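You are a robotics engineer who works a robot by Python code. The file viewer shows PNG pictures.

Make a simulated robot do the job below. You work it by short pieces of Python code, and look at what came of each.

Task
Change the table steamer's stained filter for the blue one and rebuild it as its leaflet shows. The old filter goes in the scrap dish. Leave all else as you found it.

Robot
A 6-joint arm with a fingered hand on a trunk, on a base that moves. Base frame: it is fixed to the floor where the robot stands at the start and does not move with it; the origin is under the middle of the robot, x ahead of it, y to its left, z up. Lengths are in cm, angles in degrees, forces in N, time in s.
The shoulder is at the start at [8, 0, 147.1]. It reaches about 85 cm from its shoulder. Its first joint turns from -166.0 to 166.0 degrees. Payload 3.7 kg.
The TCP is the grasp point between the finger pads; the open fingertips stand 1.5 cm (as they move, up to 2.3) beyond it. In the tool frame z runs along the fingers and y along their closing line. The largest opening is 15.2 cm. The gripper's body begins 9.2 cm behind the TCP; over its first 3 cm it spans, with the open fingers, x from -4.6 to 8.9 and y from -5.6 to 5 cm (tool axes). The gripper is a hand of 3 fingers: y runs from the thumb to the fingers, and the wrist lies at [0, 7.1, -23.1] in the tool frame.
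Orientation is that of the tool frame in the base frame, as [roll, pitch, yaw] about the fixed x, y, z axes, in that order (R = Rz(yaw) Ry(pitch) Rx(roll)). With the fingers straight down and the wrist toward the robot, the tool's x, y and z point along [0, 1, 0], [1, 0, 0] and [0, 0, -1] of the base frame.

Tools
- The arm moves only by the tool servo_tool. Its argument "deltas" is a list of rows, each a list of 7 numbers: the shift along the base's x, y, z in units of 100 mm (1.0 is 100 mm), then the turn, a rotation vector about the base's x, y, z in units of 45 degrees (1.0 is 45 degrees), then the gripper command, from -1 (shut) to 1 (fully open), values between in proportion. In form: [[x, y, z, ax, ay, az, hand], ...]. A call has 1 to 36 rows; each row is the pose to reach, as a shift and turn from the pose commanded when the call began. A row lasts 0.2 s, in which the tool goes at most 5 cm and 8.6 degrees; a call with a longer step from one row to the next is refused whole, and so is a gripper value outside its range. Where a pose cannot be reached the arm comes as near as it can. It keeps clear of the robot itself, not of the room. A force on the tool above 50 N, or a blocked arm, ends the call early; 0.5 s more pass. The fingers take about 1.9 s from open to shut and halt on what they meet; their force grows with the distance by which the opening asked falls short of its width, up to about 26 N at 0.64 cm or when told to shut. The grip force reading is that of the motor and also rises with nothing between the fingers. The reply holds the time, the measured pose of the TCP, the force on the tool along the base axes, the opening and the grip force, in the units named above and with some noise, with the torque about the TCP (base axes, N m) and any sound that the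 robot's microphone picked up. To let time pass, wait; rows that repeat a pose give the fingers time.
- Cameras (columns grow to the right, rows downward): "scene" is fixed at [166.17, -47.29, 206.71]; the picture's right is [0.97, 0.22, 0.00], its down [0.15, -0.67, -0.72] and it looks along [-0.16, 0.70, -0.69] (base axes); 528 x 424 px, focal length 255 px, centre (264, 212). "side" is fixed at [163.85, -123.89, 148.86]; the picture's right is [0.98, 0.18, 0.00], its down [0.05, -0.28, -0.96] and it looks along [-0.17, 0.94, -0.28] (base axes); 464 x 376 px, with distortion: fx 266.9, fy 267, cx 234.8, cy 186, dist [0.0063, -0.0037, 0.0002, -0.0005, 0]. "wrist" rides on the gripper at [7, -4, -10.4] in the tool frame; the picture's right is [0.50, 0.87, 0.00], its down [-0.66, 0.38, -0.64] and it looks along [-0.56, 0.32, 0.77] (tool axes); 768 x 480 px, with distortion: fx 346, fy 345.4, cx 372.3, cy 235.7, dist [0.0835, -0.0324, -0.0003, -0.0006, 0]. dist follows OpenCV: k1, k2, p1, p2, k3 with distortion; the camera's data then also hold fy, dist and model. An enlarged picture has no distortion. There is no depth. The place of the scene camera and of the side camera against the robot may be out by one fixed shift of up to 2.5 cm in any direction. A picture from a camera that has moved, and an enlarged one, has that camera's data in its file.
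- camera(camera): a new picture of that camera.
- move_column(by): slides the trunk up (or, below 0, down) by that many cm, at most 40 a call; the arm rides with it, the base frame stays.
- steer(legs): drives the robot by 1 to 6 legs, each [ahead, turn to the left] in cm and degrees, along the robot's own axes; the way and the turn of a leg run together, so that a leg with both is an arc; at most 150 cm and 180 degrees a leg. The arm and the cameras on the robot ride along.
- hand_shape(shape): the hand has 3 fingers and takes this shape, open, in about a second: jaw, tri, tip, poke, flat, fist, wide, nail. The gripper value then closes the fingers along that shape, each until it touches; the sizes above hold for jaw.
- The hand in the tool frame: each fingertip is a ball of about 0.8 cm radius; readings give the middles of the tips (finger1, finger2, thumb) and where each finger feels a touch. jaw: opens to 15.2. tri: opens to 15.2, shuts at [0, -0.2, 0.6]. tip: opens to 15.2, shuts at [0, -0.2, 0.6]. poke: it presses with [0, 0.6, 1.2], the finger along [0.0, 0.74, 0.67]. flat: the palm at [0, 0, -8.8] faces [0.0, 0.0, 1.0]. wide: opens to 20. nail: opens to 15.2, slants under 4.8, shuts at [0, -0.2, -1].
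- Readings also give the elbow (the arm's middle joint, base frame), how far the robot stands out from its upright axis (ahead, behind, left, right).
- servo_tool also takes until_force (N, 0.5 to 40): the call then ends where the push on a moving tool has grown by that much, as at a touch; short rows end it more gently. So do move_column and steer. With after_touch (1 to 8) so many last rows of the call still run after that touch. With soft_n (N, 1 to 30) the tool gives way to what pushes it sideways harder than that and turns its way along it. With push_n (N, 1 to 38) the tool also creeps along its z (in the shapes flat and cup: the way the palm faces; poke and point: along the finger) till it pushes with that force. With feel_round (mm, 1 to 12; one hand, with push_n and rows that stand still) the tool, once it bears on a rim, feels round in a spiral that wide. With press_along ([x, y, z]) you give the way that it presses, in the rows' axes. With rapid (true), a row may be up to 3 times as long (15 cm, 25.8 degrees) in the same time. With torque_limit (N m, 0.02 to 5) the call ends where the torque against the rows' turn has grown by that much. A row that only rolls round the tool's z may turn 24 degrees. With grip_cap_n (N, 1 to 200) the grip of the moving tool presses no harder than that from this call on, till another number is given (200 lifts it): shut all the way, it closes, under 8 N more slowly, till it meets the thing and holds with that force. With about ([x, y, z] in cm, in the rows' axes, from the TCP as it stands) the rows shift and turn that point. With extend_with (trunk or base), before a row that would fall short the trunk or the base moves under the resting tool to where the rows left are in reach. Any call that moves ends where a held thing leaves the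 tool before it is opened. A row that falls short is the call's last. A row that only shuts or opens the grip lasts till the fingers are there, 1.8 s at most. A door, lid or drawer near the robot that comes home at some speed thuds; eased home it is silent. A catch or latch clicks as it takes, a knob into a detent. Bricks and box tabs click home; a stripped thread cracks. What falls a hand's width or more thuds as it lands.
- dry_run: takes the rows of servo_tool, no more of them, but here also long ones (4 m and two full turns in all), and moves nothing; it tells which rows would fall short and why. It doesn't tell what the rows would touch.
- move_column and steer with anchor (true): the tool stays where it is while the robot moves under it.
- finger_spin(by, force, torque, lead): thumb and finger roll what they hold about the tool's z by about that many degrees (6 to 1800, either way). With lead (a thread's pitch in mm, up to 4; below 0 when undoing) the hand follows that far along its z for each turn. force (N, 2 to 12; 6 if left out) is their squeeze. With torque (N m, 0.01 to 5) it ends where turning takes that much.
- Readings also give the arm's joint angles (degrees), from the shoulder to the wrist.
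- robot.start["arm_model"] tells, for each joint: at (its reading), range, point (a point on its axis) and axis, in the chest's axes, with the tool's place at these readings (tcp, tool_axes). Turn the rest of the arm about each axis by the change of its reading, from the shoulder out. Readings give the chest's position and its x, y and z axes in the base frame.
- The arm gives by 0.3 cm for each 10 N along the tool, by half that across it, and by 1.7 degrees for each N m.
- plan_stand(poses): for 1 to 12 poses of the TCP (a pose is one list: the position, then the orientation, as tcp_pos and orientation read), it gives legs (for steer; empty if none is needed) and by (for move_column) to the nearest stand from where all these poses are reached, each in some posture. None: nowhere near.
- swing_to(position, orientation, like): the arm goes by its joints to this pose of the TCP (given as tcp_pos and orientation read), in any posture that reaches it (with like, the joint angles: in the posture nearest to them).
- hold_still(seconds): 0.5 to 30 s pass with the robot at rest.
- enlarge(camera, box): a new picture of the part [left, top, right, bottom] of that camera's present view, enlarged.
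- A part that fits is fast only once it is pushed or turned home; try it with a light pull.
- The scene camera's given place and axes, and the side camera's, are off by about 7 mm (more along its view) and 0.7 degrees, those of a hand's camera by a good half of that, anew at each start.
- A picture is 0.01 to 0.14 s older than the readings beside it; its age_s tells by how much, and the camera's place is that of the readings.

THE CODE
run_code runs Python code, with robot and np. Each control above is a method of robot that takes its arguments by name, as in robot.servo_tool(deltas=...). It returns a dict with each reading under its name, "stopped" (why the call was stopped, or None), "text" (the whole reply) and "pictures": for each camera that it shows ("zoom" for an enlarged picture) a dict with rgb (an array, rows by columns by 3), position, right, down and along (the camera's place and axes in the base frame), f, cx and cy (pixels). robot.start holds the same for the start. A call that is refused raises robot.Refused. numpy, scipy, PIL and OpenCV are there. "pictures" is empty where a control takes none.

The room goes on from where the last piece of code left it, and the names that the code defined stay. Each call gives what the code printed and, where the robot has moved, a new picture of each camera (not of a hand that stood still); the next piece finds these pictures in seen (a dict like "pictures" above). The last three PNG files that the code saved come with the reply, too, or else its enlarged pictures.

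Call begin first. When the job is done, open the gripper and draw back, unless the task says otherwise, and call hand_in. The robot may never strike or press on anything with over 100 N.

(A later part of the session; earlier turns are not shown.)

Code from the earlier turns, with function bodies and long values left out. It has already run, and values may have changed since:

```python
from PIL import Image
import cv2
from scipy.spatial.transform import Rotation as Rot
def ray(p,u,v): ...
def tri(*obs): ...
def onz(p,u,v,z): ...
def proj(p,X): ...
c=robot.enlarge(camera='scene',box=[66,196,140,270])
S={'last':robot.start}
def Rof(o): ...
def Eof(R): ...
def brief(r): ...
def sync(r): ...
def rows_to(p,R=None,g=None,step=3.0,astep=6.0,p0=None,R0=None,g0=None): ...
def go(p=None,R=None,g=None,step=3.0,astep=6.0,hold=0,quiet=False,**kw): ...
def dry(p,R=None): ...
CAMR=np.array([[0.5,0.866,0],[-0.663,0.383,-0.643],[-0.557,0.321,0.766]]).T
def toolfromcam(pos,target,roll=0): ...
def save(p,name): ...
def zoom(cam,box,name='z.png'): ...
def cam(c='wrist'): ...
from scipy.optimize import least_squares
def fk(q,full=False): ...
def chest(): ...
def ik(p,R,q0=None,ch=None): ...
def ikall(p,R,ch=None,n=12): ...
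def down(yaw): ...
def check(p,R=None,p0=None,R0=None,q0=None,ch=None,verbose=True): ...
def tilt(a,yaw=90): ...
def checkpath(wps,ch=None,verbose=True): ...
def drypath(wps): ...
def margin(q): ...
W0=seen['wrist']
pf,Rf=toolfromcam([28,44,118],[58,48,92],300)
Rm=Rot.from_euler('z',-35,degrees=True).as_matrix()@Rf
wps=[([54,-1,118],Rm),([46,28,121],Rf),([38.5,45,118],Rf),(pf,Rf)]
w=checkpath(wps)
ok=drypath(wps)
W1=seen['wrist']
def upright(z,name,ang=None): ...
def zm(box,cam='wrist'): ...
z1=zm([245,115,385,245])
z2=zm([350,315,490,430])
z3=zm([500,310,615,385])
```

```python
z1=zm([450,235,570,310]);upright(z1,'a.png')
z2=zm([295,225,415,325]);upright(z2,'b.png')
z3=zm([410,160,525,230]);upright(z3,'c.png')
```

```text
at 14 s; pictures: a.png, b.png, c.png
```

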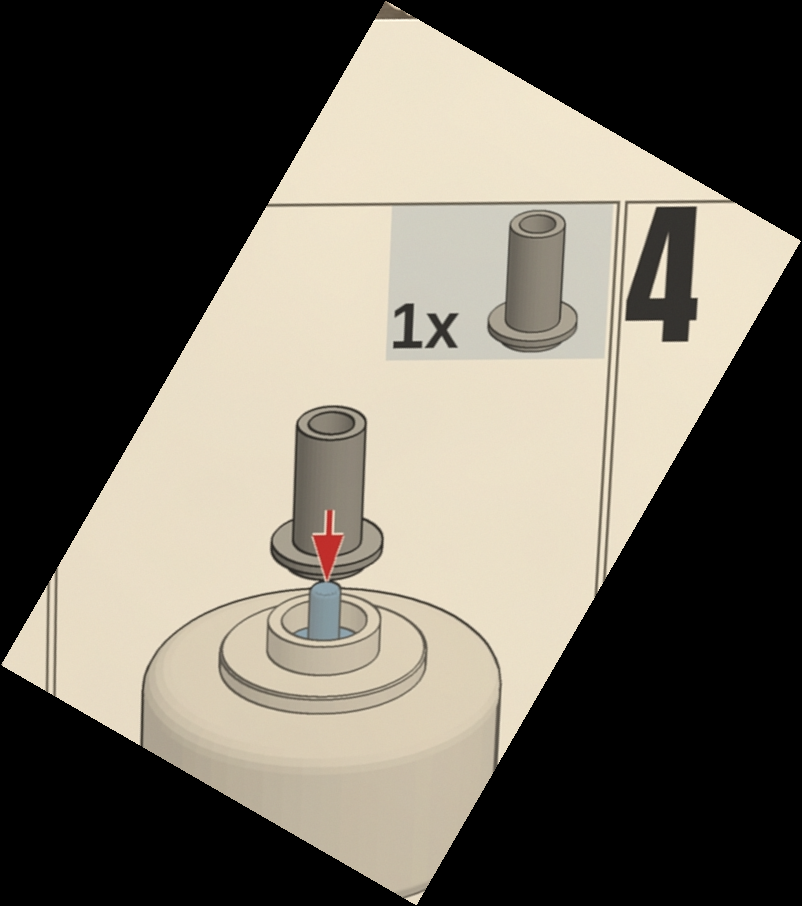

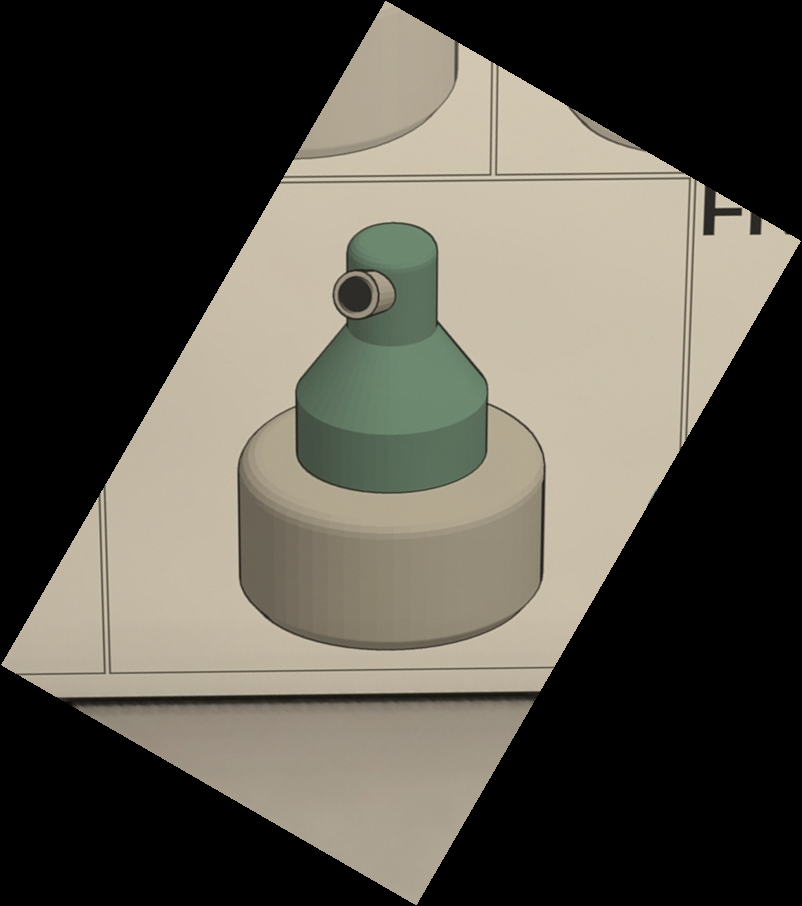

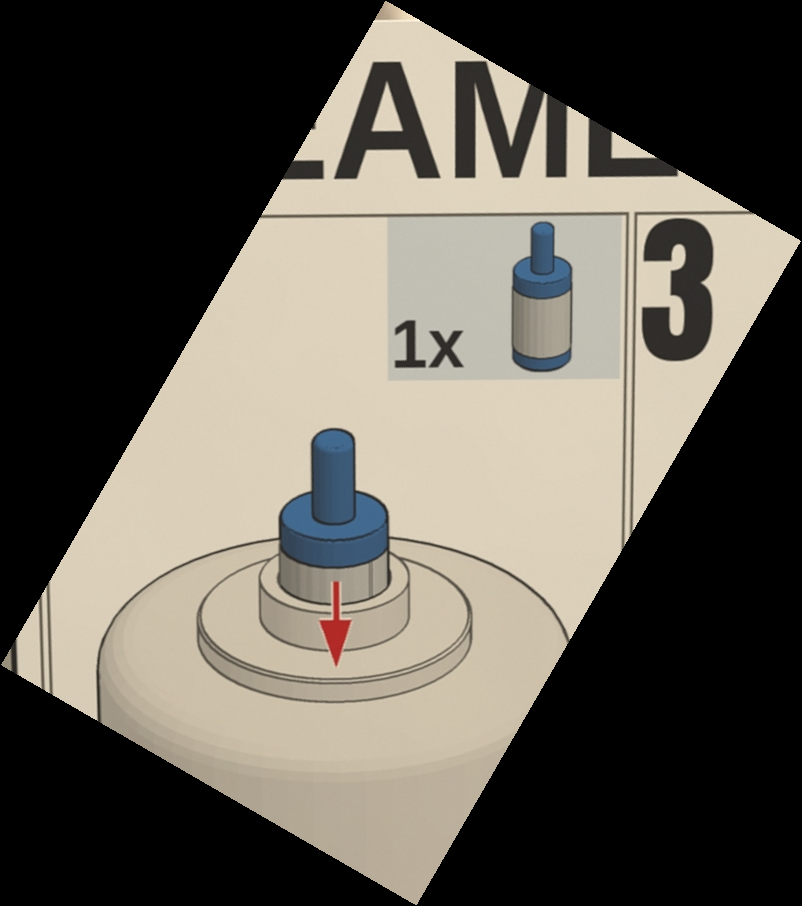

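```python
print('dish',[onz(W1,u,v,82.5) for u,v in [(185,190),(255,262),(142,342)]])
C=c['pictures']['zoom']
print('dish scene',[onz(C,u,v,82.5) for u,v in [(292,100),(320,42),(435,42),(410,105)]])
T={'st_lo':[46,27,90],'st_hi':[46,27,114],'tr_lo':[53,2,82],'tr_hi':[53,2,114],'f_lo':[71,1,86],'f_hi':[71,1,104],'dish':[42,58,86]}
import time
t=time.time()
for dz in [0,-10,-20,-30]:
  for yaw in [-150,-120,-90,-60,-30,0]:
    ch=(np.array([-0.06,0,147.18+dz]),np.eye(3));out=[]
    for k,p in T.items():
        az=np.degrees(np.arctan2(p[1],p[0]-8));best=-1
        for s in (1,-1):
            q,e=ik(p,down(yaw),[-az,25,0,80,s*20,-70,s*140],ch)
            if e<0.1: best=max(best,margin(q))
        out.append(int(best))
    print(dz,yaw,out)
print(time.time()-t)
```

```text
dish [array([44.6 , 60.39, 82.5 ]), array([48.6 , 50.82, 82.5 ]), array([36.48, 47.05, 82.5 ])]
dish scene [array([30.83, 53.25, 82.5 ]), array([27.34, 63.37, 82.5 ]), array([41.65, 66.65, 82.5 ]), array([45.43, 55.7 , 82.5 ])]
0 -150 [24, -1, 32, 0, -1, -1, -1]
0 -120 [38, 1, 48, 9, -1, 19, -1]
0 -90 [40, 10, -1, -1, -1, -1, -1]
0 -60 [0, -1, 42, 10, -1, 22, -1]
0 -30 [27, 10, 36, 2, -1, -1, -1]
0 0 [43, 5, -1, -1, -1, -1, -1]
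-10 -150 [6, -1, 34, -1, -1, 11, -1]
-10 -120 [20, -1, 34, -1, -1, 26, -1]
-10 -90 [30, -1, -1, -1, -1, -1, -1]
-10 -60 [-1, -1, 28, -1, -1, 24, -1]
-10 -30 [19, -1, 36, -1, -1, 18, -1]
-10 0 [26, -1, 21, -1, -1, -1, -1]
-20 -150 [-1, -1, 17, -1, -1, 25, -1]
-20 -120 [6, -1, 25, -1, 30, 21, -1]
-20 -90 [17, -1, -1, -1, -1, -1, -1]
-20 -60 [-1, -1, 20, -1, 31, 19, -1]
-20 -30 [13, -1, 20, -1, -1, 25, -1]
-20 0 [10, -1, 5, -1, -1, -1, -1]
-30 -150 [-1, -1, 3, -1, 21, 11, -1]
-30 -120 [-1, -1, 12, -1, 25, 18, -1]
-30 -90 [2, -1, -1, -1, -1, -1, -1]
-30 -60 [-1, -1, 13, -1, 23, 17, -1]
-30 -30 [3, -1, 5, -1, 25, 19, -1]
-30 0 [-1, -1, -1, -1, -1, -1, -1]
17.116339921951294
at 14 s; pictures: none, as the robot has not moved
```

```python
HP=np.array([[7.3,4.2,0.6],[-7.3,4.2,0.6],[0,-8.4,0.6],[8.1,5,-5],[-8.1,5,-5],[0,-9.3,-5],[7,-4,-10.4],[9,-5.6,-12],[0,7.1,-23.1],[0,0,0]])
def jpath(qs,n=40):
    cp,cR=chest();out=[]
    qs=[np.array(S['last']['joint angles'],float)]+[np.array(q,float) for q in qs]
    p0,R0=fk(qs[0]);p0=cp+cR@p0;R0=cR@R0
    dp=S['p']-p0
    for a_,b_ in zip(qs[:-1],qs[1:]):
        for t in np.linspace(0,1,200)[1:]:
            p,R=fk(a_+(b_-a_)*t);out.append((cp+cR@p,cR@R))
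    sel=[];lp,lR=S['p'],S['R']
    for i,(p,R) in enumerate(out):
        if np.linalg.norm(p-lp)>3 or np.linalg.norm(Rot.from_matrix(R@lR.T).as_rotvec(degrees=True))>6 or i==len(out)-1:
            sel.append((p,R));lp,lR=p,R
    return sel
def showpath(path,k=3):
    for p,R in path[::k]+[path[-1]]:
        P=p+HP@R.T;print(p,'min z %.1f'%P[:,2].min(),'x',P[:,0].min().round(),P[:,0].max().round())
def runpath(path,**kw):
    for i in range(0,len(path),34):
        ch=path[i:i+34]
        rows=[[float(x) for x in list((p-S['p'])/10)+list(Rot.from_matrix(R@S['R'].T).as_rotvec(degrees=True)/45)+[S['g']]] for p,R in ch]
        r=robot.servo_tool(deltas=rows,**kw);S['last']=r
        if r['stopped'] or np.linalg.norm(np.array(r['tcp_pos'])-ch[-1][0])>1.5:
            sync(r);print('PROBLEM');break
        S['p'],S['R']=ch[-1][0].copy(),ch[-1][1].copy()
    brief(r);return r
qa,e=ik([40,40,122],S['R']);print(qa,e)
qb,e=ik([46,27,113],down(-85),[-41,21,0,90,-25,-80,-141]);print(qb,e)
qm=(qa+qb)/2;qm[1]+=8
path=jpath([qa,qm,qb]);print(len(path));showpath(path)
```

```text
[-44.18   6.92   0.   127.52  39.4  -73.69  61.27] 3.0619806646280964e-14
[ -40.37   30.26    0.    106.71  -22.32 -101.67 -156.2 ] 3.6561557344460495e-10
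42
[ 38.58  45.12 112.48] min z 106.3 x 26.0 42.0
[ 39.88  41.18 120.53] min z 114.3 x 28.0 44.0
[ 41.97  40.9  124.86] min z 120.5 x 27.0 47.0
[ 43.11  41.98 127.45] min z 120.6 x 27.0 50.0
[ 43.63  43.18 129.5 ] min z 120.6 x 28.0 51.0
[ 43.74  44.38 130.82] min z 120.9 x 30.0 51.0
[ 43.7   45.52 131.37] min z 121.6 x 32.0 50.0
[ 43.76  46.22 131.04] min z 121.5 x 33.0 48.0
[ 43.78  45.94 128.43] min z 120.1 x 34.0 49.0
[ 43.82  44.47 124.44] min z 119.0 x 34.0 51.0
[ 44.08  41.93 120.55] min z 116.4 x 36.0 52.0
[ 44.53  38.37 117.18] min z 113.1 x 37.0 53.0
[ 45.09  34.   114.66] min z 111.5 x 38.0 54.0
[ 45.72  29.13 113.24] min z 111.8 x 39.0 55.0
[ 46.  27. 113.] min z 112.4 x 39.0 55.0
at 14 s; pictures: none, as the robot has not moved
```

```python
r=runpath(path)
```

```text
clock:23.5 | tcp_pos:[45.87, 26.98, 113.1] | orientation:[-179.9, -0.1, -85.1] | wrist_force:[-0.4, 0.6, 0.0] | wrist_torque:[0.05, -0.01, 0.02] | grip_width:15.18 | grasp_force:0.1 | joint angles:[-40.5, 30.3, 0.0, 106.9, -22.5, -102.0, -156.3] | STOP: None
   > joints allow a turn about the tool's z of: [40.0, -20.0]
at 23 s; pictures: scene, wrist, side
```

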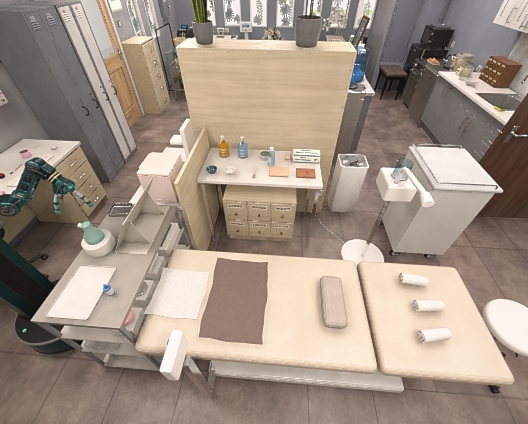

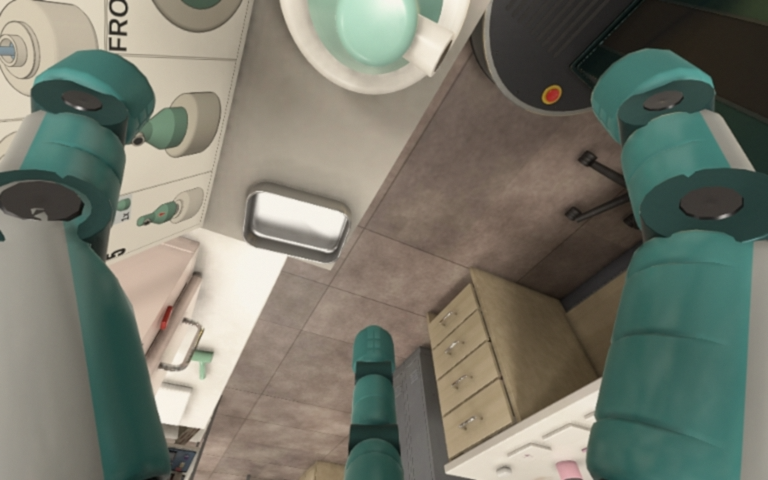

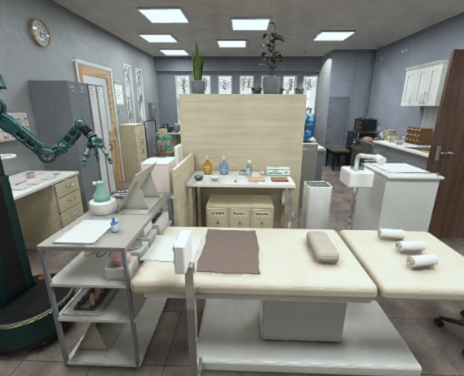

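```python
V={}
def snap(name):
    robot.hold_still(seconds=0.5)
    r=robot.camera(camera='wrist');p=r['pictures']['wrist'];p['tcp']=S['p'].copy();p['R']=S['R'].copy();V[name]=p;save(p,name+'.png');return p
snap('v0')
zd=zm([230,170,370,280]);save(zd,'zd.png')
wps=[([50,14,110],down(-100))]
if checkpath(wps)<0.1:
    go(*wps[0]);snap('v1')
wps=[([52,8,99],down(-110))]
if checkpath(wps)<0.1:
    go(*wps[0]);snap('v2')
print(robot.camera(camera='wrist').keys())
```

```text
check: worst err 0.00 max step 3.6 end q [ -23.44   23.92    0.    110.46  -20.99  -98.77 -156.51]
clock:25.5 | tcp_pos:[49.82, 13.83, 110.29] | orientation:[179.9, -0.2, -99.9] | wrist_force:[-0.2, -0.5, 0.0] | wrist_torque:[-0.04, 0.0, 0.04] | grip_width:15.18 | grasp_force:0.1 | joint angles:[-23.2, 23.9, 0.0, 111.0, -21.0, -99.3, -157.0] | STOP: None
   > joints allow a turn about the tool's z of: [40.0, -10.0]
check: worst err 0.00 max step 4.4 end q [ -15.47   16.82    0.     95.44  -22.32  -78.81 -146.8 ]
clock:27.6 | tcp_pos:[51.88, 7.85, 99.07] | orientation:[179.7, 0.1, -110.0] | wrist_force:[0.2, -0.2, 0.3] | wrist_torque:[-0.02, 0.0, -0.01] | grip_width:15.18 | grasp_force:0.0 | joint angles:[-15.4, 16.8, 0.0, 95.7, -22.1, -79.2, -146.9] | STOP: None
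   > joints allow a turn about the tool's z of: [70.0, -20.0]
dict_keys(['stopped', 'text', 'taken', 'pictures'])
at 28 s; pictures: scene, wrist, side, zd.png, v1.png, v2.png
```

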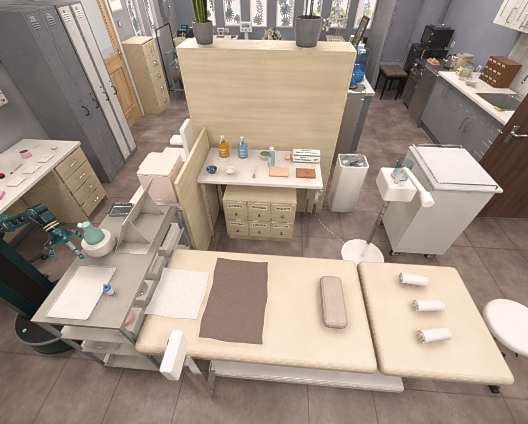

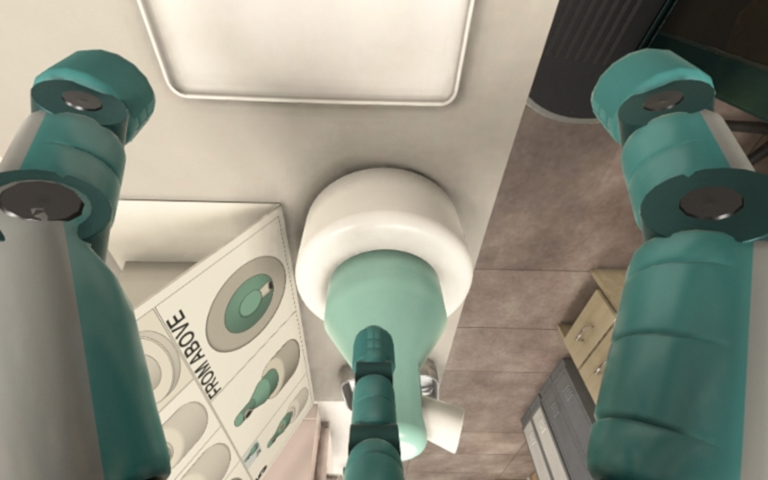

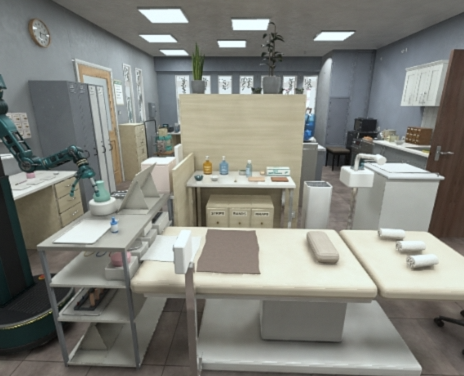

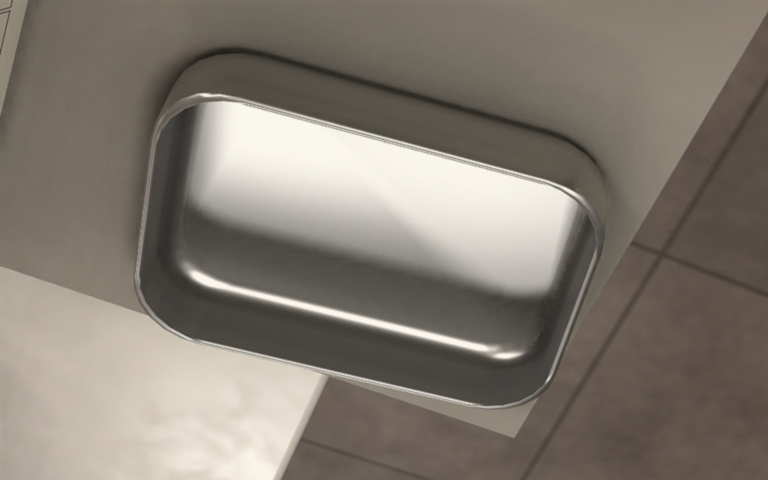

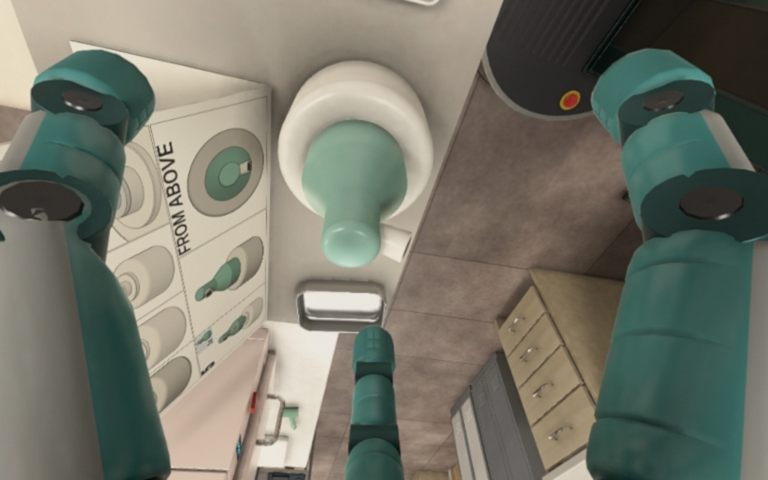

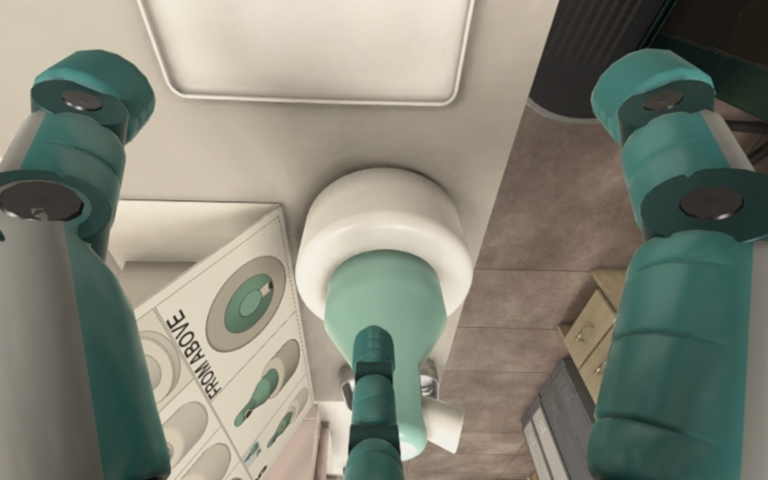

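```python
print('leaf corner',tri((V['v1'],270,85),(V['v2'],281,204)))
print('hood top',tri((V['v0'],374,22),(V['v1'],350,245)))
print('spout end',tri((V['v0'],441,53),(V['v1'],406,247),(V['v2'],460,428)))
print('table far corner',tri((V['v0'],331,269),(V['v1'],386,335)))
def green(p):
    h=cv2.cvtColor(cv2.GaussianBlur(p['rgb'],(3,3),0),cv2.COLOR_RGB2HSV).astype(int)
    return ((h[...,0]>50)&(h[...,0]<85)&(h[...,1]>35)&(h[...,2]>90)).astype(np.uint8)
ims=[]
for k in ['v0','v1','v2']:
    m=green(V[k]);im=V[k]['rgb'].copy();cs,_=cv2.findContours(m,cv2.RETR_EXTERNAL,cv2.CHAIN_APPROX_NONE);cv2.drawContours(im,cs,-1,(255,0,0),1);ims.append(im[:,250:520])
Image.fromarray(np.hstack(ims)).resize((1620,960),Image.BICUBIC).save('a.png')
```

```text
leaf corner (array([58.75, 21.33, 80.8 ]), [0.02, 0.02])
hood top (array([ 48.28,  23.29, 100.78]), [0.15, 0.15])
spout end (array([ 43.97,  22.37, 100.22]), [0.23, 0.16, 0.09])
table far corner (array([31.41, 58.74, 82.11]), [0.85, 0.85])
at 28 s; pictures: a.png
```

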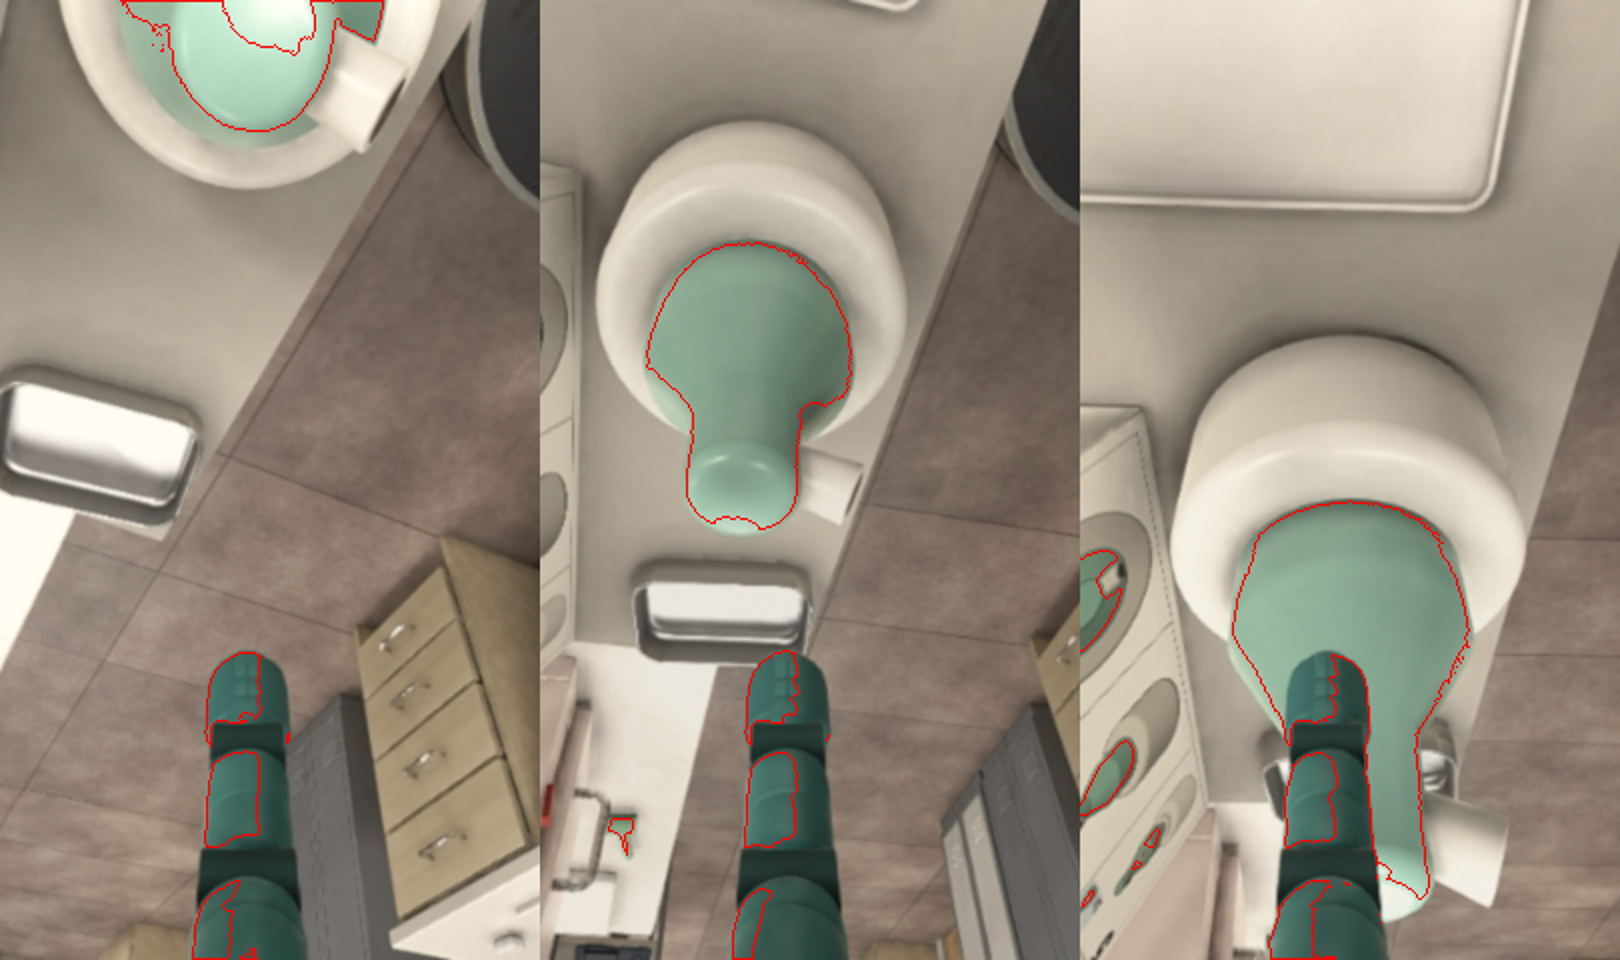

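```python
def tryview(name,p,R):
    if checkpath([(p,R)])<0.1:
        go(p,R,quiet=True);snap(name)
    else: print('skip',name)
tryview('v3',[54,-4,103],down(-125))
tryview('v4',[56,-8,100],down(-160))
tryview('v5',[52,2,106],down(-150))
```

```text
check: worst err 0.00 max step 3.1 end q [  -0.2    21.22    0.     97.66  -21.83  -84.85 -149.54]
check: worst err 0.00 max step 5.5 end q [   1.52   28.82    0.     78.06  -36.74  -89.81 -117.11]
check: worst err 0.00 max step 4.9 end q [ -11.5    24.9     0.     98.56  -39.04 -104.61 -125.17]
at 34 s; pictures: scene, wrist, side, v3.png, v4.png, v5.png
```

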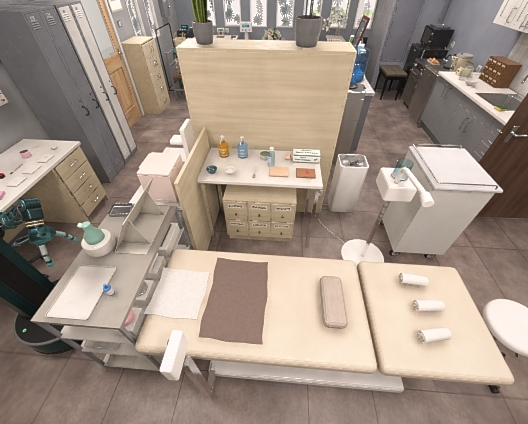

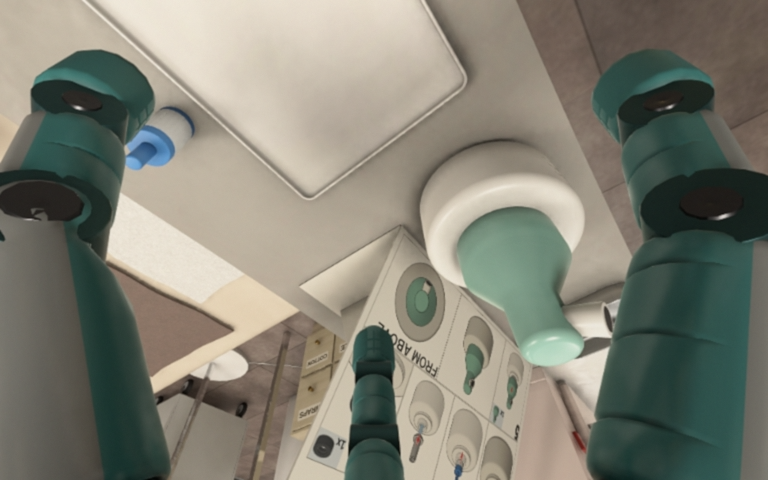

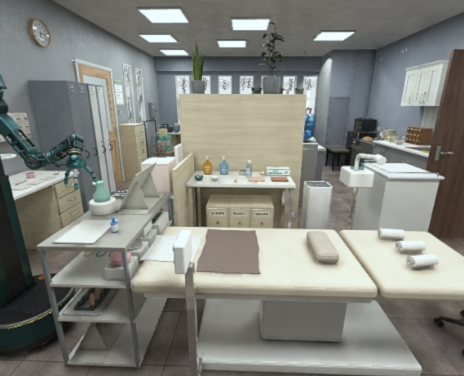

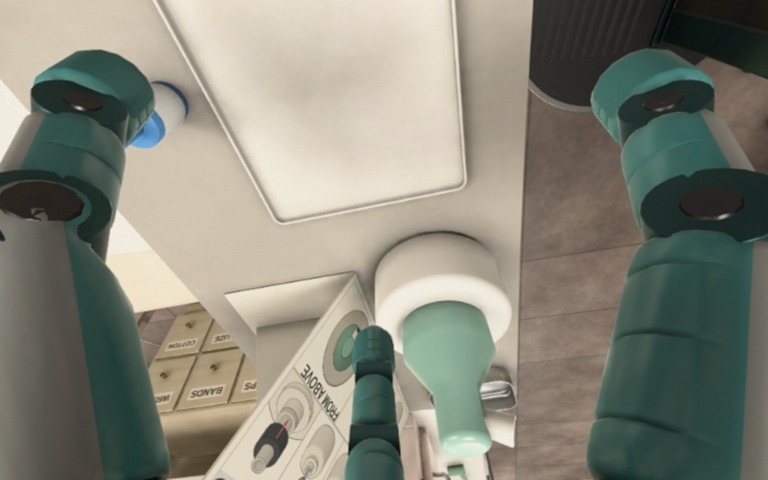

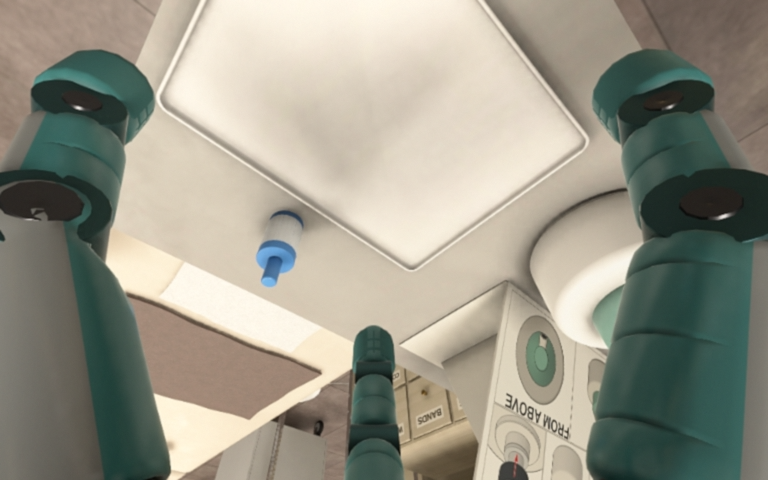

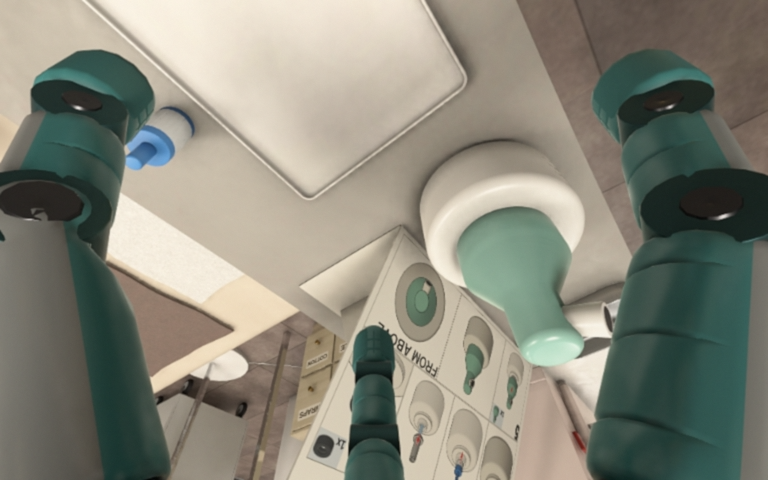

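```python
V['w0']=W0;V['w1']=W1
fm=np.ones((480,768),np.uint8)*255
cv2.fillPoly(fm,[np.array([[0,100],[25,60],[90,40],[160,75],[160,120],[130,160],[120,270],[150,340],[180,480],[0,480]]),np.array([[585,80],[650,40],[720,60],[768,130],[768,480],[580,480],[600,320],[630,230],[590,120]]),np.array([[345,320],[400,320],[410,480],[340,480]])],0)
sift=cv2.SIFT_create(contrastThreshold=0.015)
aff=cv2.AffineFeature_create(sift,3)
FE={}
for k,p in V.items():
    g=cv2.cvtColor(p['rgb'],cv2.COLOR_RGB2GRAY);kp,de=aff.detectAndCompute(g,fm)
    FE[k]=(np.array([x.pt for x in kp]),de);print(k,len(kp),end='; ')
bf=cv2.BFMatcher();M=[];ks=list(V)
for i in range(len(ks)):
  for j in range(i+1,len(ks)):
    a_,b_=ks[i],ks[j];ms=bf.knnMatch(FE[a_][1],FE[b_][1],k=2);n=0;seenp=set()
    for m,m2 in ms:
        if m.distance<0.75*m2.distance:
            u,v=FE[a_][0][m.queryIdx],FE[b_][0][m.trainIdx]
            key=(int(u[0]/3),int(u[1]/3))
            if key in seenp: continue
            X,e=tri((V[a_],*u),(V[b_],*v))
            d1=(X-V[a_]['position'])@V[a_]['along'];d2=(X-V[b_]['position'])@V[b_]['along']
            if d1>12 and d2>12 and e[0]/d1<0.012: M.append((a_,b_,u,v));n+=1;seenp.add(key)
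    if n: print(a_,b_,n,end=' | ')
print(len(M))
```

```text
v0 9054; v1 8445; v2 6233; v3 6604; v4 5041; v5 7493; w0 11275; w1 14552; v0 v1 351 | v0 v2 121 | v0 v3 53 | v0 v4 17 | v0 v5 45 | v0 w1 119 | v1 v2 549 | v1 v3 127 | v1 v4 166 | v1 v5 299 | v1 w1 322 | v2 v3 151 | v2 v4 202 | v2 v5 253 | v2 w1 189 | v3 v4 323 | v3 v5 143 | v3 w0 3 | v3 w1 109 | v4 v5 171 | v4 w0 8 | v4 w1 129 | v5 w0 4 | v5 w1 216 | 4070
at 34 s; pictures: none, as the robot has not moved
```

```python
def camM(p): return np.stack([p['right'],p['down'],p['along']],1)
def norm_pts(p,uv):
    K=np.array([[p['f'],0,p['cx']],[0,p.get('fy',p['f']),p['cy']],[0,0,1.]])
    D=np.array(p['dist'],float) if 'dist' in p else np.zeros(5)
    x=cv2.undistortPoints(np.array(uv,float).reshape(-1,1,2),K,D)[:,0];x=np.c_[x,np.ones(len(x))];return x/np.linalg.norm(x,axis=1,keepdims=True)
ia=np.array([ks.index(m[0]) for m in M]);ib=np.array([ks.index(m[1]) for m in M])
na=norm_pts(V['v0'],[m[2] for m in M]);nb=norm_pts(V['v0'],[m[3] for m in M])
cnt={}
for x,y in zip(ia,ib): cnt[(x,y)]=cnt.get((x,y),0)+1
wt=np.array([min(1,(60/cnt[(x,y)])**.5) for x,y in zip(ia,ib)])
def poses(x):
    Ps=[];Rs=[]
    for i,k in enumerate(ks):
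        Cm=Rot.from_matrix(camM(V[k])).as_matrix();e=x[6+6*i:12+6*i]
        Ps.append(V[k]['position']+Cm@x[:3]+e[:3]);Rs.append(Rot.from_rotvec(e[3:],degrees=True).as_matrix()@Cm@Rot.from_rotvec(x[3:6],degrees=True).as_matrix())
    return np.array(Ps),np.array(Rs)
def epi(x):
    Ps,Rs=poses(x);da=np.einsum('nij,nj->ni',Rs[ia],na);db=np.einsum('nij,nj->ni',Rs[ib],nb);t=Ps[ib]-Ps[ia];t/=np.linalg.norm(t,axis=1,keepdims=True)
    n1=np.cross(t,da);n2=np.cross(t,db)
    return 346*np.sum(n1*db,1)/np.sqrt(np.sum(n1**2,1)+np.sum(n2**2,1))
def res(x):
    e=epi(x)/0.5;e=np.sign(e)*np.sqrt(np.log1p(e**2))*wt
    return np.r_[e,x[:3]/0.3,x[3:6]/0.3,(x[6:].reshape(-1,6)/np.array([.06,.06,.06,.1,.1,.1])).ravel()]
x0=np.zeros(6+6*len(ks));print(np.median(np.abs(epi(x0))))
sol=least_squares(res,x0);print(np.median(np.abs(epi(sol.x))));print(sol.x.reshape(-1,6))
cov=np.linalg.inv(sol.jac.T@sol.jac);print(np.sqrt(np.diag(cov))[:6])
print('mount shift in tool',CAMR@sol.x[:3])
```

```text
1.0183717357173263
0.38526038885087166
[[ 0.09  0.11  0.56  0.11 -0.03  0.08]
 [-0.07 -0.   -0.03 -0.01 -0.01  0.02]
 [ 0.04  0.02 -0.   -0.03 -0.03 -0.06]
 [-0.01  0.01  0.04 -0.    0.01  0.03]
 [ 0.05 -0.04 -0.02  0.03 -0.01 -0.  ]
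 [-0.03  0.01 -0.03 -0.01  0.04  0.05]
 [ 0.02 -0.    0.02  0.02 -0.01 -0.04]
 [-0.01  0.    0.03 -0.04  0.01 -0.04]
 [ 0.01  0.01  0.    0.03 -0.03 -0.01]]
[0.1  0.1  0.11 0.08 0.1  0.09]
mount shift in tool [-0.34  0.3   0.36]
at 34 s; pictures: none, as the robot has not moved
```

```python
MOUNT=sol.x[:6].copy()
def fix(p):
    if p.get('fixed'): return p
    q=dict(p);Cm=Rot.from_matrix(camM(p)).as_matrix();q['position']=np.array(p['position'])+Cm@MOUNT[:3]
    C2=Cm@Rot.from_rotvec(MOUNT[3:],degrees=True).as_matrix();q['right'],q['down'],q['along']=C2.T;q['fixed']=True;return q
Ps,Rs=poses(sol.x)
F={}
for i,k in enumerate(ks):
    q=dict(V[k]);q['position']=Ps[i];q['right'],q['down'],q['along']=Rs[i].T;q['fixed']=True;F[k]=q
print('stand corner',tri((F['v1'],70,42),(F['v3'],224,294),(F['v4'],399,344),(F['v5'],299,287)))
print('leaf corner',tri((F['v1'],270,85),(F['v2'],281,204),(F['v3'],355,272),(F['v4'],508,281),(F['v5'],402,226)))
print('blue top',tri((F['w0'],519,158),(F['v4'],269,282),(F['v5'],133,163)))
print('hood top',tri((F['v0'],374,22),(F['v1'],350,245),(F['v3'],465,444),(F['v5'],553,349)))
print('spout end',tri((F['v0'],441,53),(F['v1'],406,247),(F['v2'],460,428),(F['v3'],514,431),(F['v5'],609,320)))
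print('tray c',tri((F['v2'],178,95),(F['v3'],279,222),(F['v4'],412,270),(F['v5'],310,198)),tri((F['v2'],453,101),(F['v3'],463,187),(F['v4'],587,144),(F['v5'],466,83)),tri((F['v4'],159,102),(F['w0'],391,209)))
def circ(c,r,z,n=90): t=np.linspace(0,2*np.pi,n);return np.c_[c[0]+r*np.cos(t),c[1]+r*np.sin(t),np.full(n,z)]
def overlay(p,circles,box=None,sc=2,col=(255,0,0)):
    im=p['rgb'];box=box or [0,0,im.shape[1],im.shape[0]]
    im=cv2.resize(im[box[1]:box[3],box[0]:box[2]],None,fx=sc,fy=sc,interpolation=cv2.INTER_CUBIC)
    for C_ in circles:
        uv=(proj(p,C_)+0.5-box[:2])*sc-0.5
        for u in uv[::1]: cv2.circle(im,(int(round(u[0])),int(round(u[1]))),1,col,-1)
    return im
```

```text
stand corner (array([77.59, 24.72, 80.18]), [0.08, 0.02, 0.08, 0.16])
leaf corner (array([58.55, 21.55, 80.72]), [0.06, 0.05, 0.06, 0.04, 0.18])
blue top (array([72.74, -1.73, 88.84]), [0.09, 0.03, 0.07])
hood top (array([ 48.07,  23.5 , 100.68]), [0.04, 0.1, 0.04, 0.07])
spout end (array([ 43.8 ,  22.64, 100.02]), [0.07, 0.05, 0.13, 0.03, 0.11])
tray c (array([66.33, 12.4 , 80.72]), [0.08, 0.05, 0.12, 0.1]) (array([45.41,  8.9 , 81.48]), [0.15, 0.05, 0.13, 0.08]) (array([ 70.31, -16.59,  81.5 ]), [0.02, 0.02])
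at 34 s; pictures: none, as the robot has not moved
```

```python
SC=np.array([48.07,23.5])
cs=[circ(SC,7.7,80.8,60),circ(SC,7.7,87.3,60),circ(SC,4.8,88.3,40),circ(SC,4.8,91.7,40),circ(SC,2.1,96.2,24),circ(SC,2.1,100.6,24)]
ims=[overlay(F['v1'],cs,[260,40,460,280],3),overlay(F['v3'],cs,[350,225,550,465],3),overlay(F['v5'],cs,[410,135,610,375],3)]
Image.fromarray(np.hstack(ims)).save('a.png')
zdp=fix(zd)
for z in (82,83): print(z,[onz(zdp,u,v,z) for u,v in [(390,135),(573,322),(340,376),(145,200)]])
print(tri((zdp,390,135),(F['v1'],342,290)),tri((zdp,340,376),(F['v1'],341,331)))
```

```text
82 [array([42.49, 49.27, 82.  ]), array([33.3 , 52.78, 82.  ]), array([39.02, 59.98, 82.  ]), array([48.06, 56.33, 82.  ])]
83 [array([42.68, 48.58, 83.  ]), array([33.71, 52.  , 83.  ]), array([39.29, 59.02, 83.  ]), array([48.11, 55.46, 83.  ])]
(array([42.31, 49.25, 81.99]), [0.18, 0.18]) (array([39.11, 59.69, 82.31]), [0.01, 0.01])
at 34 s; pictures: a.png
```

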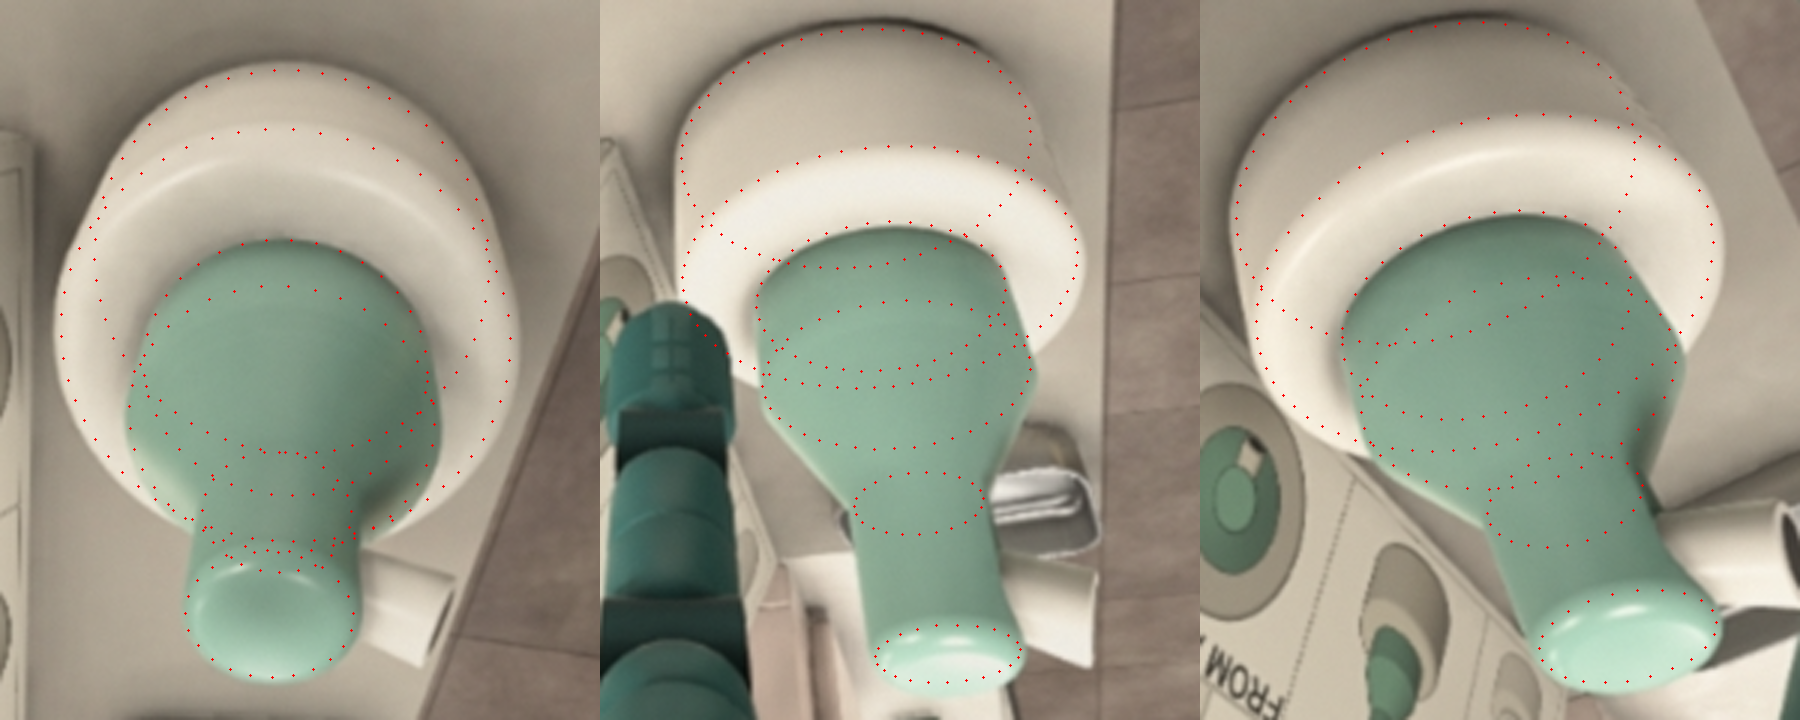

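```python
go([53,2,104],down(-120),quiet=True)
def grip(g,n=1,quiet=False,**kw):
    S['g']=g;r=robot.servo_tool(deltas=[[0,0,0,0,0,0,float(g)]]*n,**kw);S['last']=r
    if not quiet: brief(r);print('   tips',r['fingertips'])
    return r
ims=[]
for g in [0.2,-0.2,-0.45,-0.8]:
    r=grip(g,2)
    if g in (-0.45,-0.8):
        z=robot.enlarge(camera='side',box=[70,150,140,210])['pictures']['zoom'];ims.append(z['rgb'])
        save(cam(),'g%d.png'%len(ims))
Image.fromarray(np.hstack(ims)).save('a.png')
```

```text
clock:37.8 | tcp_pos:[52.91, 1.89, 104.13] | orientation:[-179.9, -0.3, -120.1] | wrist_force:[0.0, -0.5, -0.9] | wrist_torque:[0.0, 0.03, 0.01] | grip_width:9.28 | grasp_force:0.0 | joint angles:[-8.3, 20.3, 0.0, 101.7, -23.7, -88.8, -148.4] | STOP: None
   > mean force: [-0.32, 0.06, -0.14]
   > joints allow a turn about the tool's z of: [50.0, -20.0]
   tips [[4.58, 2.7, 0.59], [-4.62, 2.73, 0.57], [0.02, -5.54, 0.7]]
clock:39.0 | tcp_pos:[52.91, 1.89, 104.13] | orientation:[-179.9, -0.3, -120.1] | wrist_force:[-0.4, 1.1, 1.2] | wrist_torque:[-0.02, 0.01, 0.02] | grip_width:5.85 | grasp_force:0.0 | joint angles:[-8.3, 20.3, 0.0, 101.7, -23.7, -88.8, -148.4] | STOP: None
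   > mean force: [-0.05, 0.0, -0.04]
   > joints allow a turn about the tool's z of: [50.0, -20.0]
   tips [[3.3, 1.91, 0.67], [-3.24, 1.89, 0.6], [-0.01, -3.73, 0.59]]
clock:40.2 | tcp_pos:[52.91, 1.9, 104.13] | orientation:[-179.9, -0.3, -120.1] | wrist_force:[-0.3, -0.4, 0.1] | wrist_torque:[0.0, -0.01, -0.03] | grip_width:4.15 | grasp_force:0.0 | joint angles:[-8.3, 20.3, 0.0, 101.7, -23.7, -88.8, -148.4] | STOP: None
   > mean force: [0.02, -0.05, 0.04]
   > joints allow a turn about the tool's z of: [50.0, -20.0]
   tips [[2.5, 1.49, 0.64], [-2.53, 1.41, 0.66], [0.07, -2.91, 0.62]]
clock:41.6 | tcp_pos:[52.91, 1.9, 104.13] | orientation:[-179.9, -0.3, -120.1] | wrist_force:[-0.2, 0.0, -0.2] | wrist_torque:[-0.01, -0.02, 0.0] | grip_width:1.39 | grasp_force:0.1 | joint angles:[-8.3, 20.3, 0.0, 101.7, -23.7, -88.8, -148.4] | STOP: None
   > mean force: [-0.04, -0.03, 0.01]
   > joints allow a turn about the tool's z of: [50.0, -20.0]
   tips [[1.05, 0.55, 0.55], [-1.1, 0.58, 0.51], [-0.05, -1.46, 0.53]]
at 42 s; pictures: scene, wrist, side, g1.png, g2.png, a.png
```

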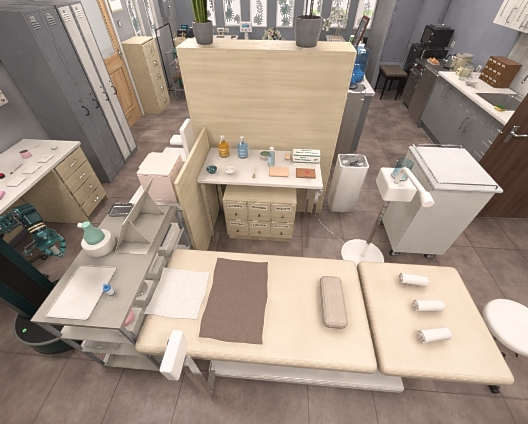

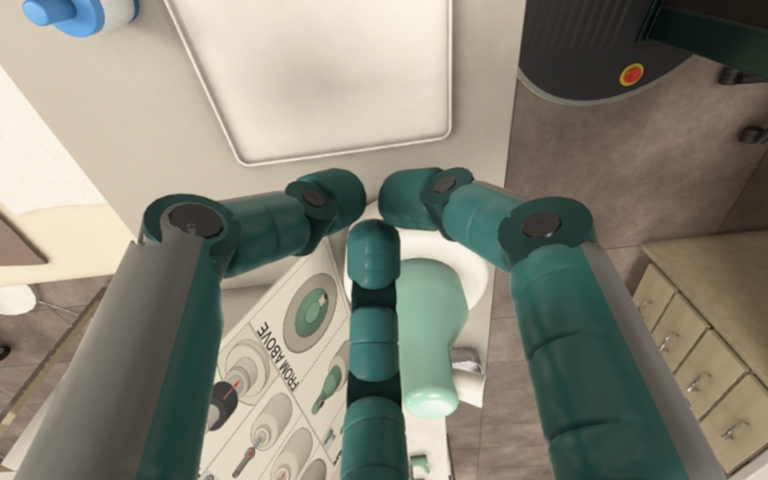

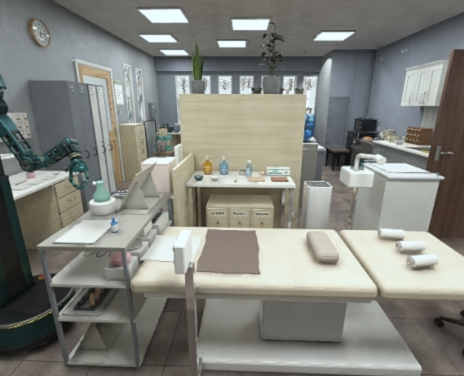

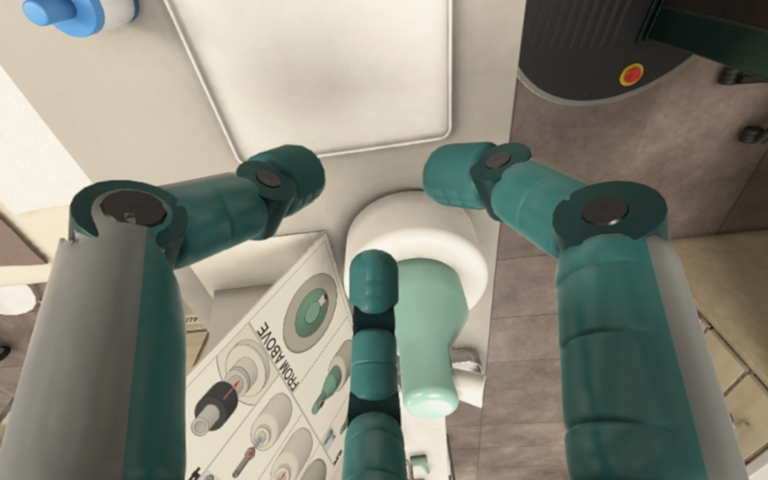

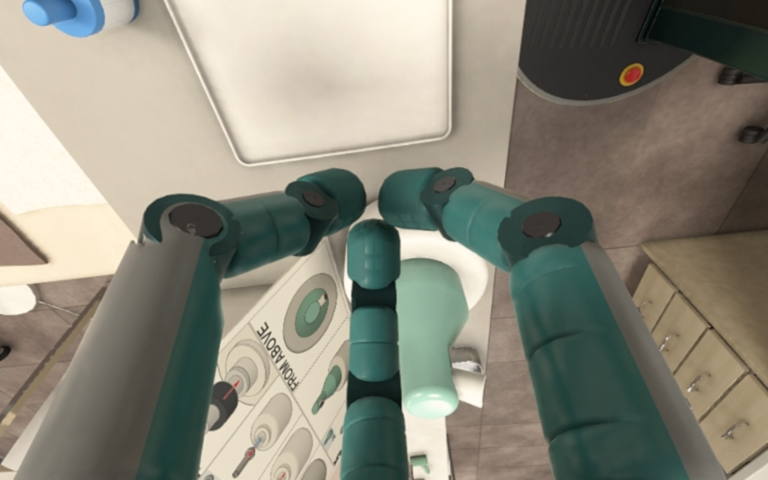

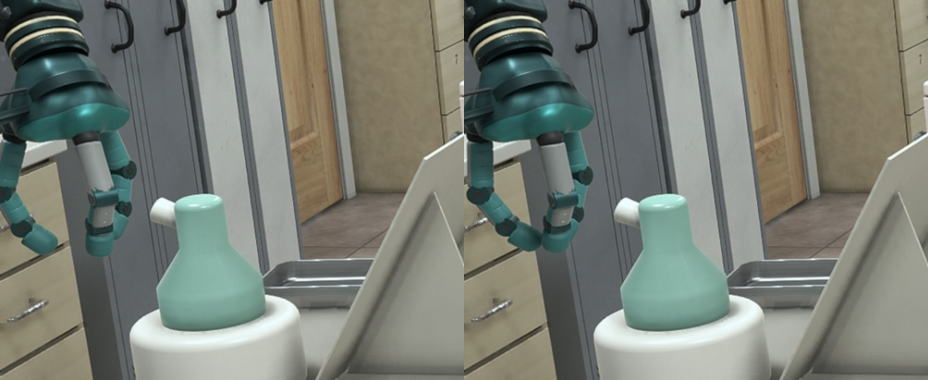

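```python
def gw(w): return w/7.6-1
SC=np.array([48.05,23.55]);YS=-86
grip(gw(8.5),1,quiet=True)
wps=[([52,6,110],down(-112)),([*SC,110],down(YS)),([*SC,104],down(YS))]
if checkpath(wps)<0.1:
    for p,R in wps: go(p,R)
    p=fix(snap('h0'))
    cs=[circ(SC,7.9,87.3,60),circ(SC,4.85,91.7,40),circ(SC,2.2,100.6,24)]
    Image.fromarray(overlay(p,cs,None,2)).save('a.png')
```

```text
check: worst err 0.00 max step 3.5 end q [ -13.15   24.29    0.    109.82  -22.    -98.96 -155.26]
check: worst err 0.00 max step 3.8 end q [ -35.06   26.82    0.    105.18  -19.47  -95.93 -157.33]
check: worst err 0.00 max step 5.4 end q [ -35.06   22.      0.     98.73  -19.43  -85.31 -153.58]
clock:43.9 | tcp_pos:[51.84, 6.01, 110.43] | orientation:[-179.8, -0.2, -112.0] | wrist_force:[0.2, 0.2, 0.1] | wrist_torque:[-0.04, 0.02, 0.01] | grip_width:8.39 | grasp_force:0.0 | joint angles:[-13.1, 24.5, 0.0, 110.2, -22.2, -99.6, -155.6] | STOP: None
   > joints allow a turn about the tool's z of: [40.0, -20.0]
clock:45.6 | tcp_pos:[47.99, 23.52, 110.14] | orientation:[179.9, -0.4, -85.8] | wrist_force:[0.4, 0.7, -0.2] | wrist_torque:[0.01, -0.02, -0.01] | grip_width:8.39 | grasp_force:0.0 | joint angles:[-35.0, 26.9, 0.0, 105.4, -19.5, -96.3, -157.8] | STOP: None
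   > joints allow a turn about the tool's z of: [50.0, -10.0]
clock:46.5 | tcp_pos:[48.09, 23.36, 104.03] | orientation:[179.8, -0.4, -85.9] | wrist_force:[0.0, -1.0, -0.4] | wrist_torque:[0.01, 0.02, 0.01] | grip_width:8.39 | grasp_force:0.1 | joint angles:[-34.8, 21.9, 0.0, 98.8, -19.3, -85.4, -154.0] | STOP: None
   > joints allow a turn about the tool's z of: [60.0, -10.0]
at 47 s; pictures: scene, wrist, side, h0.png, a.png
```

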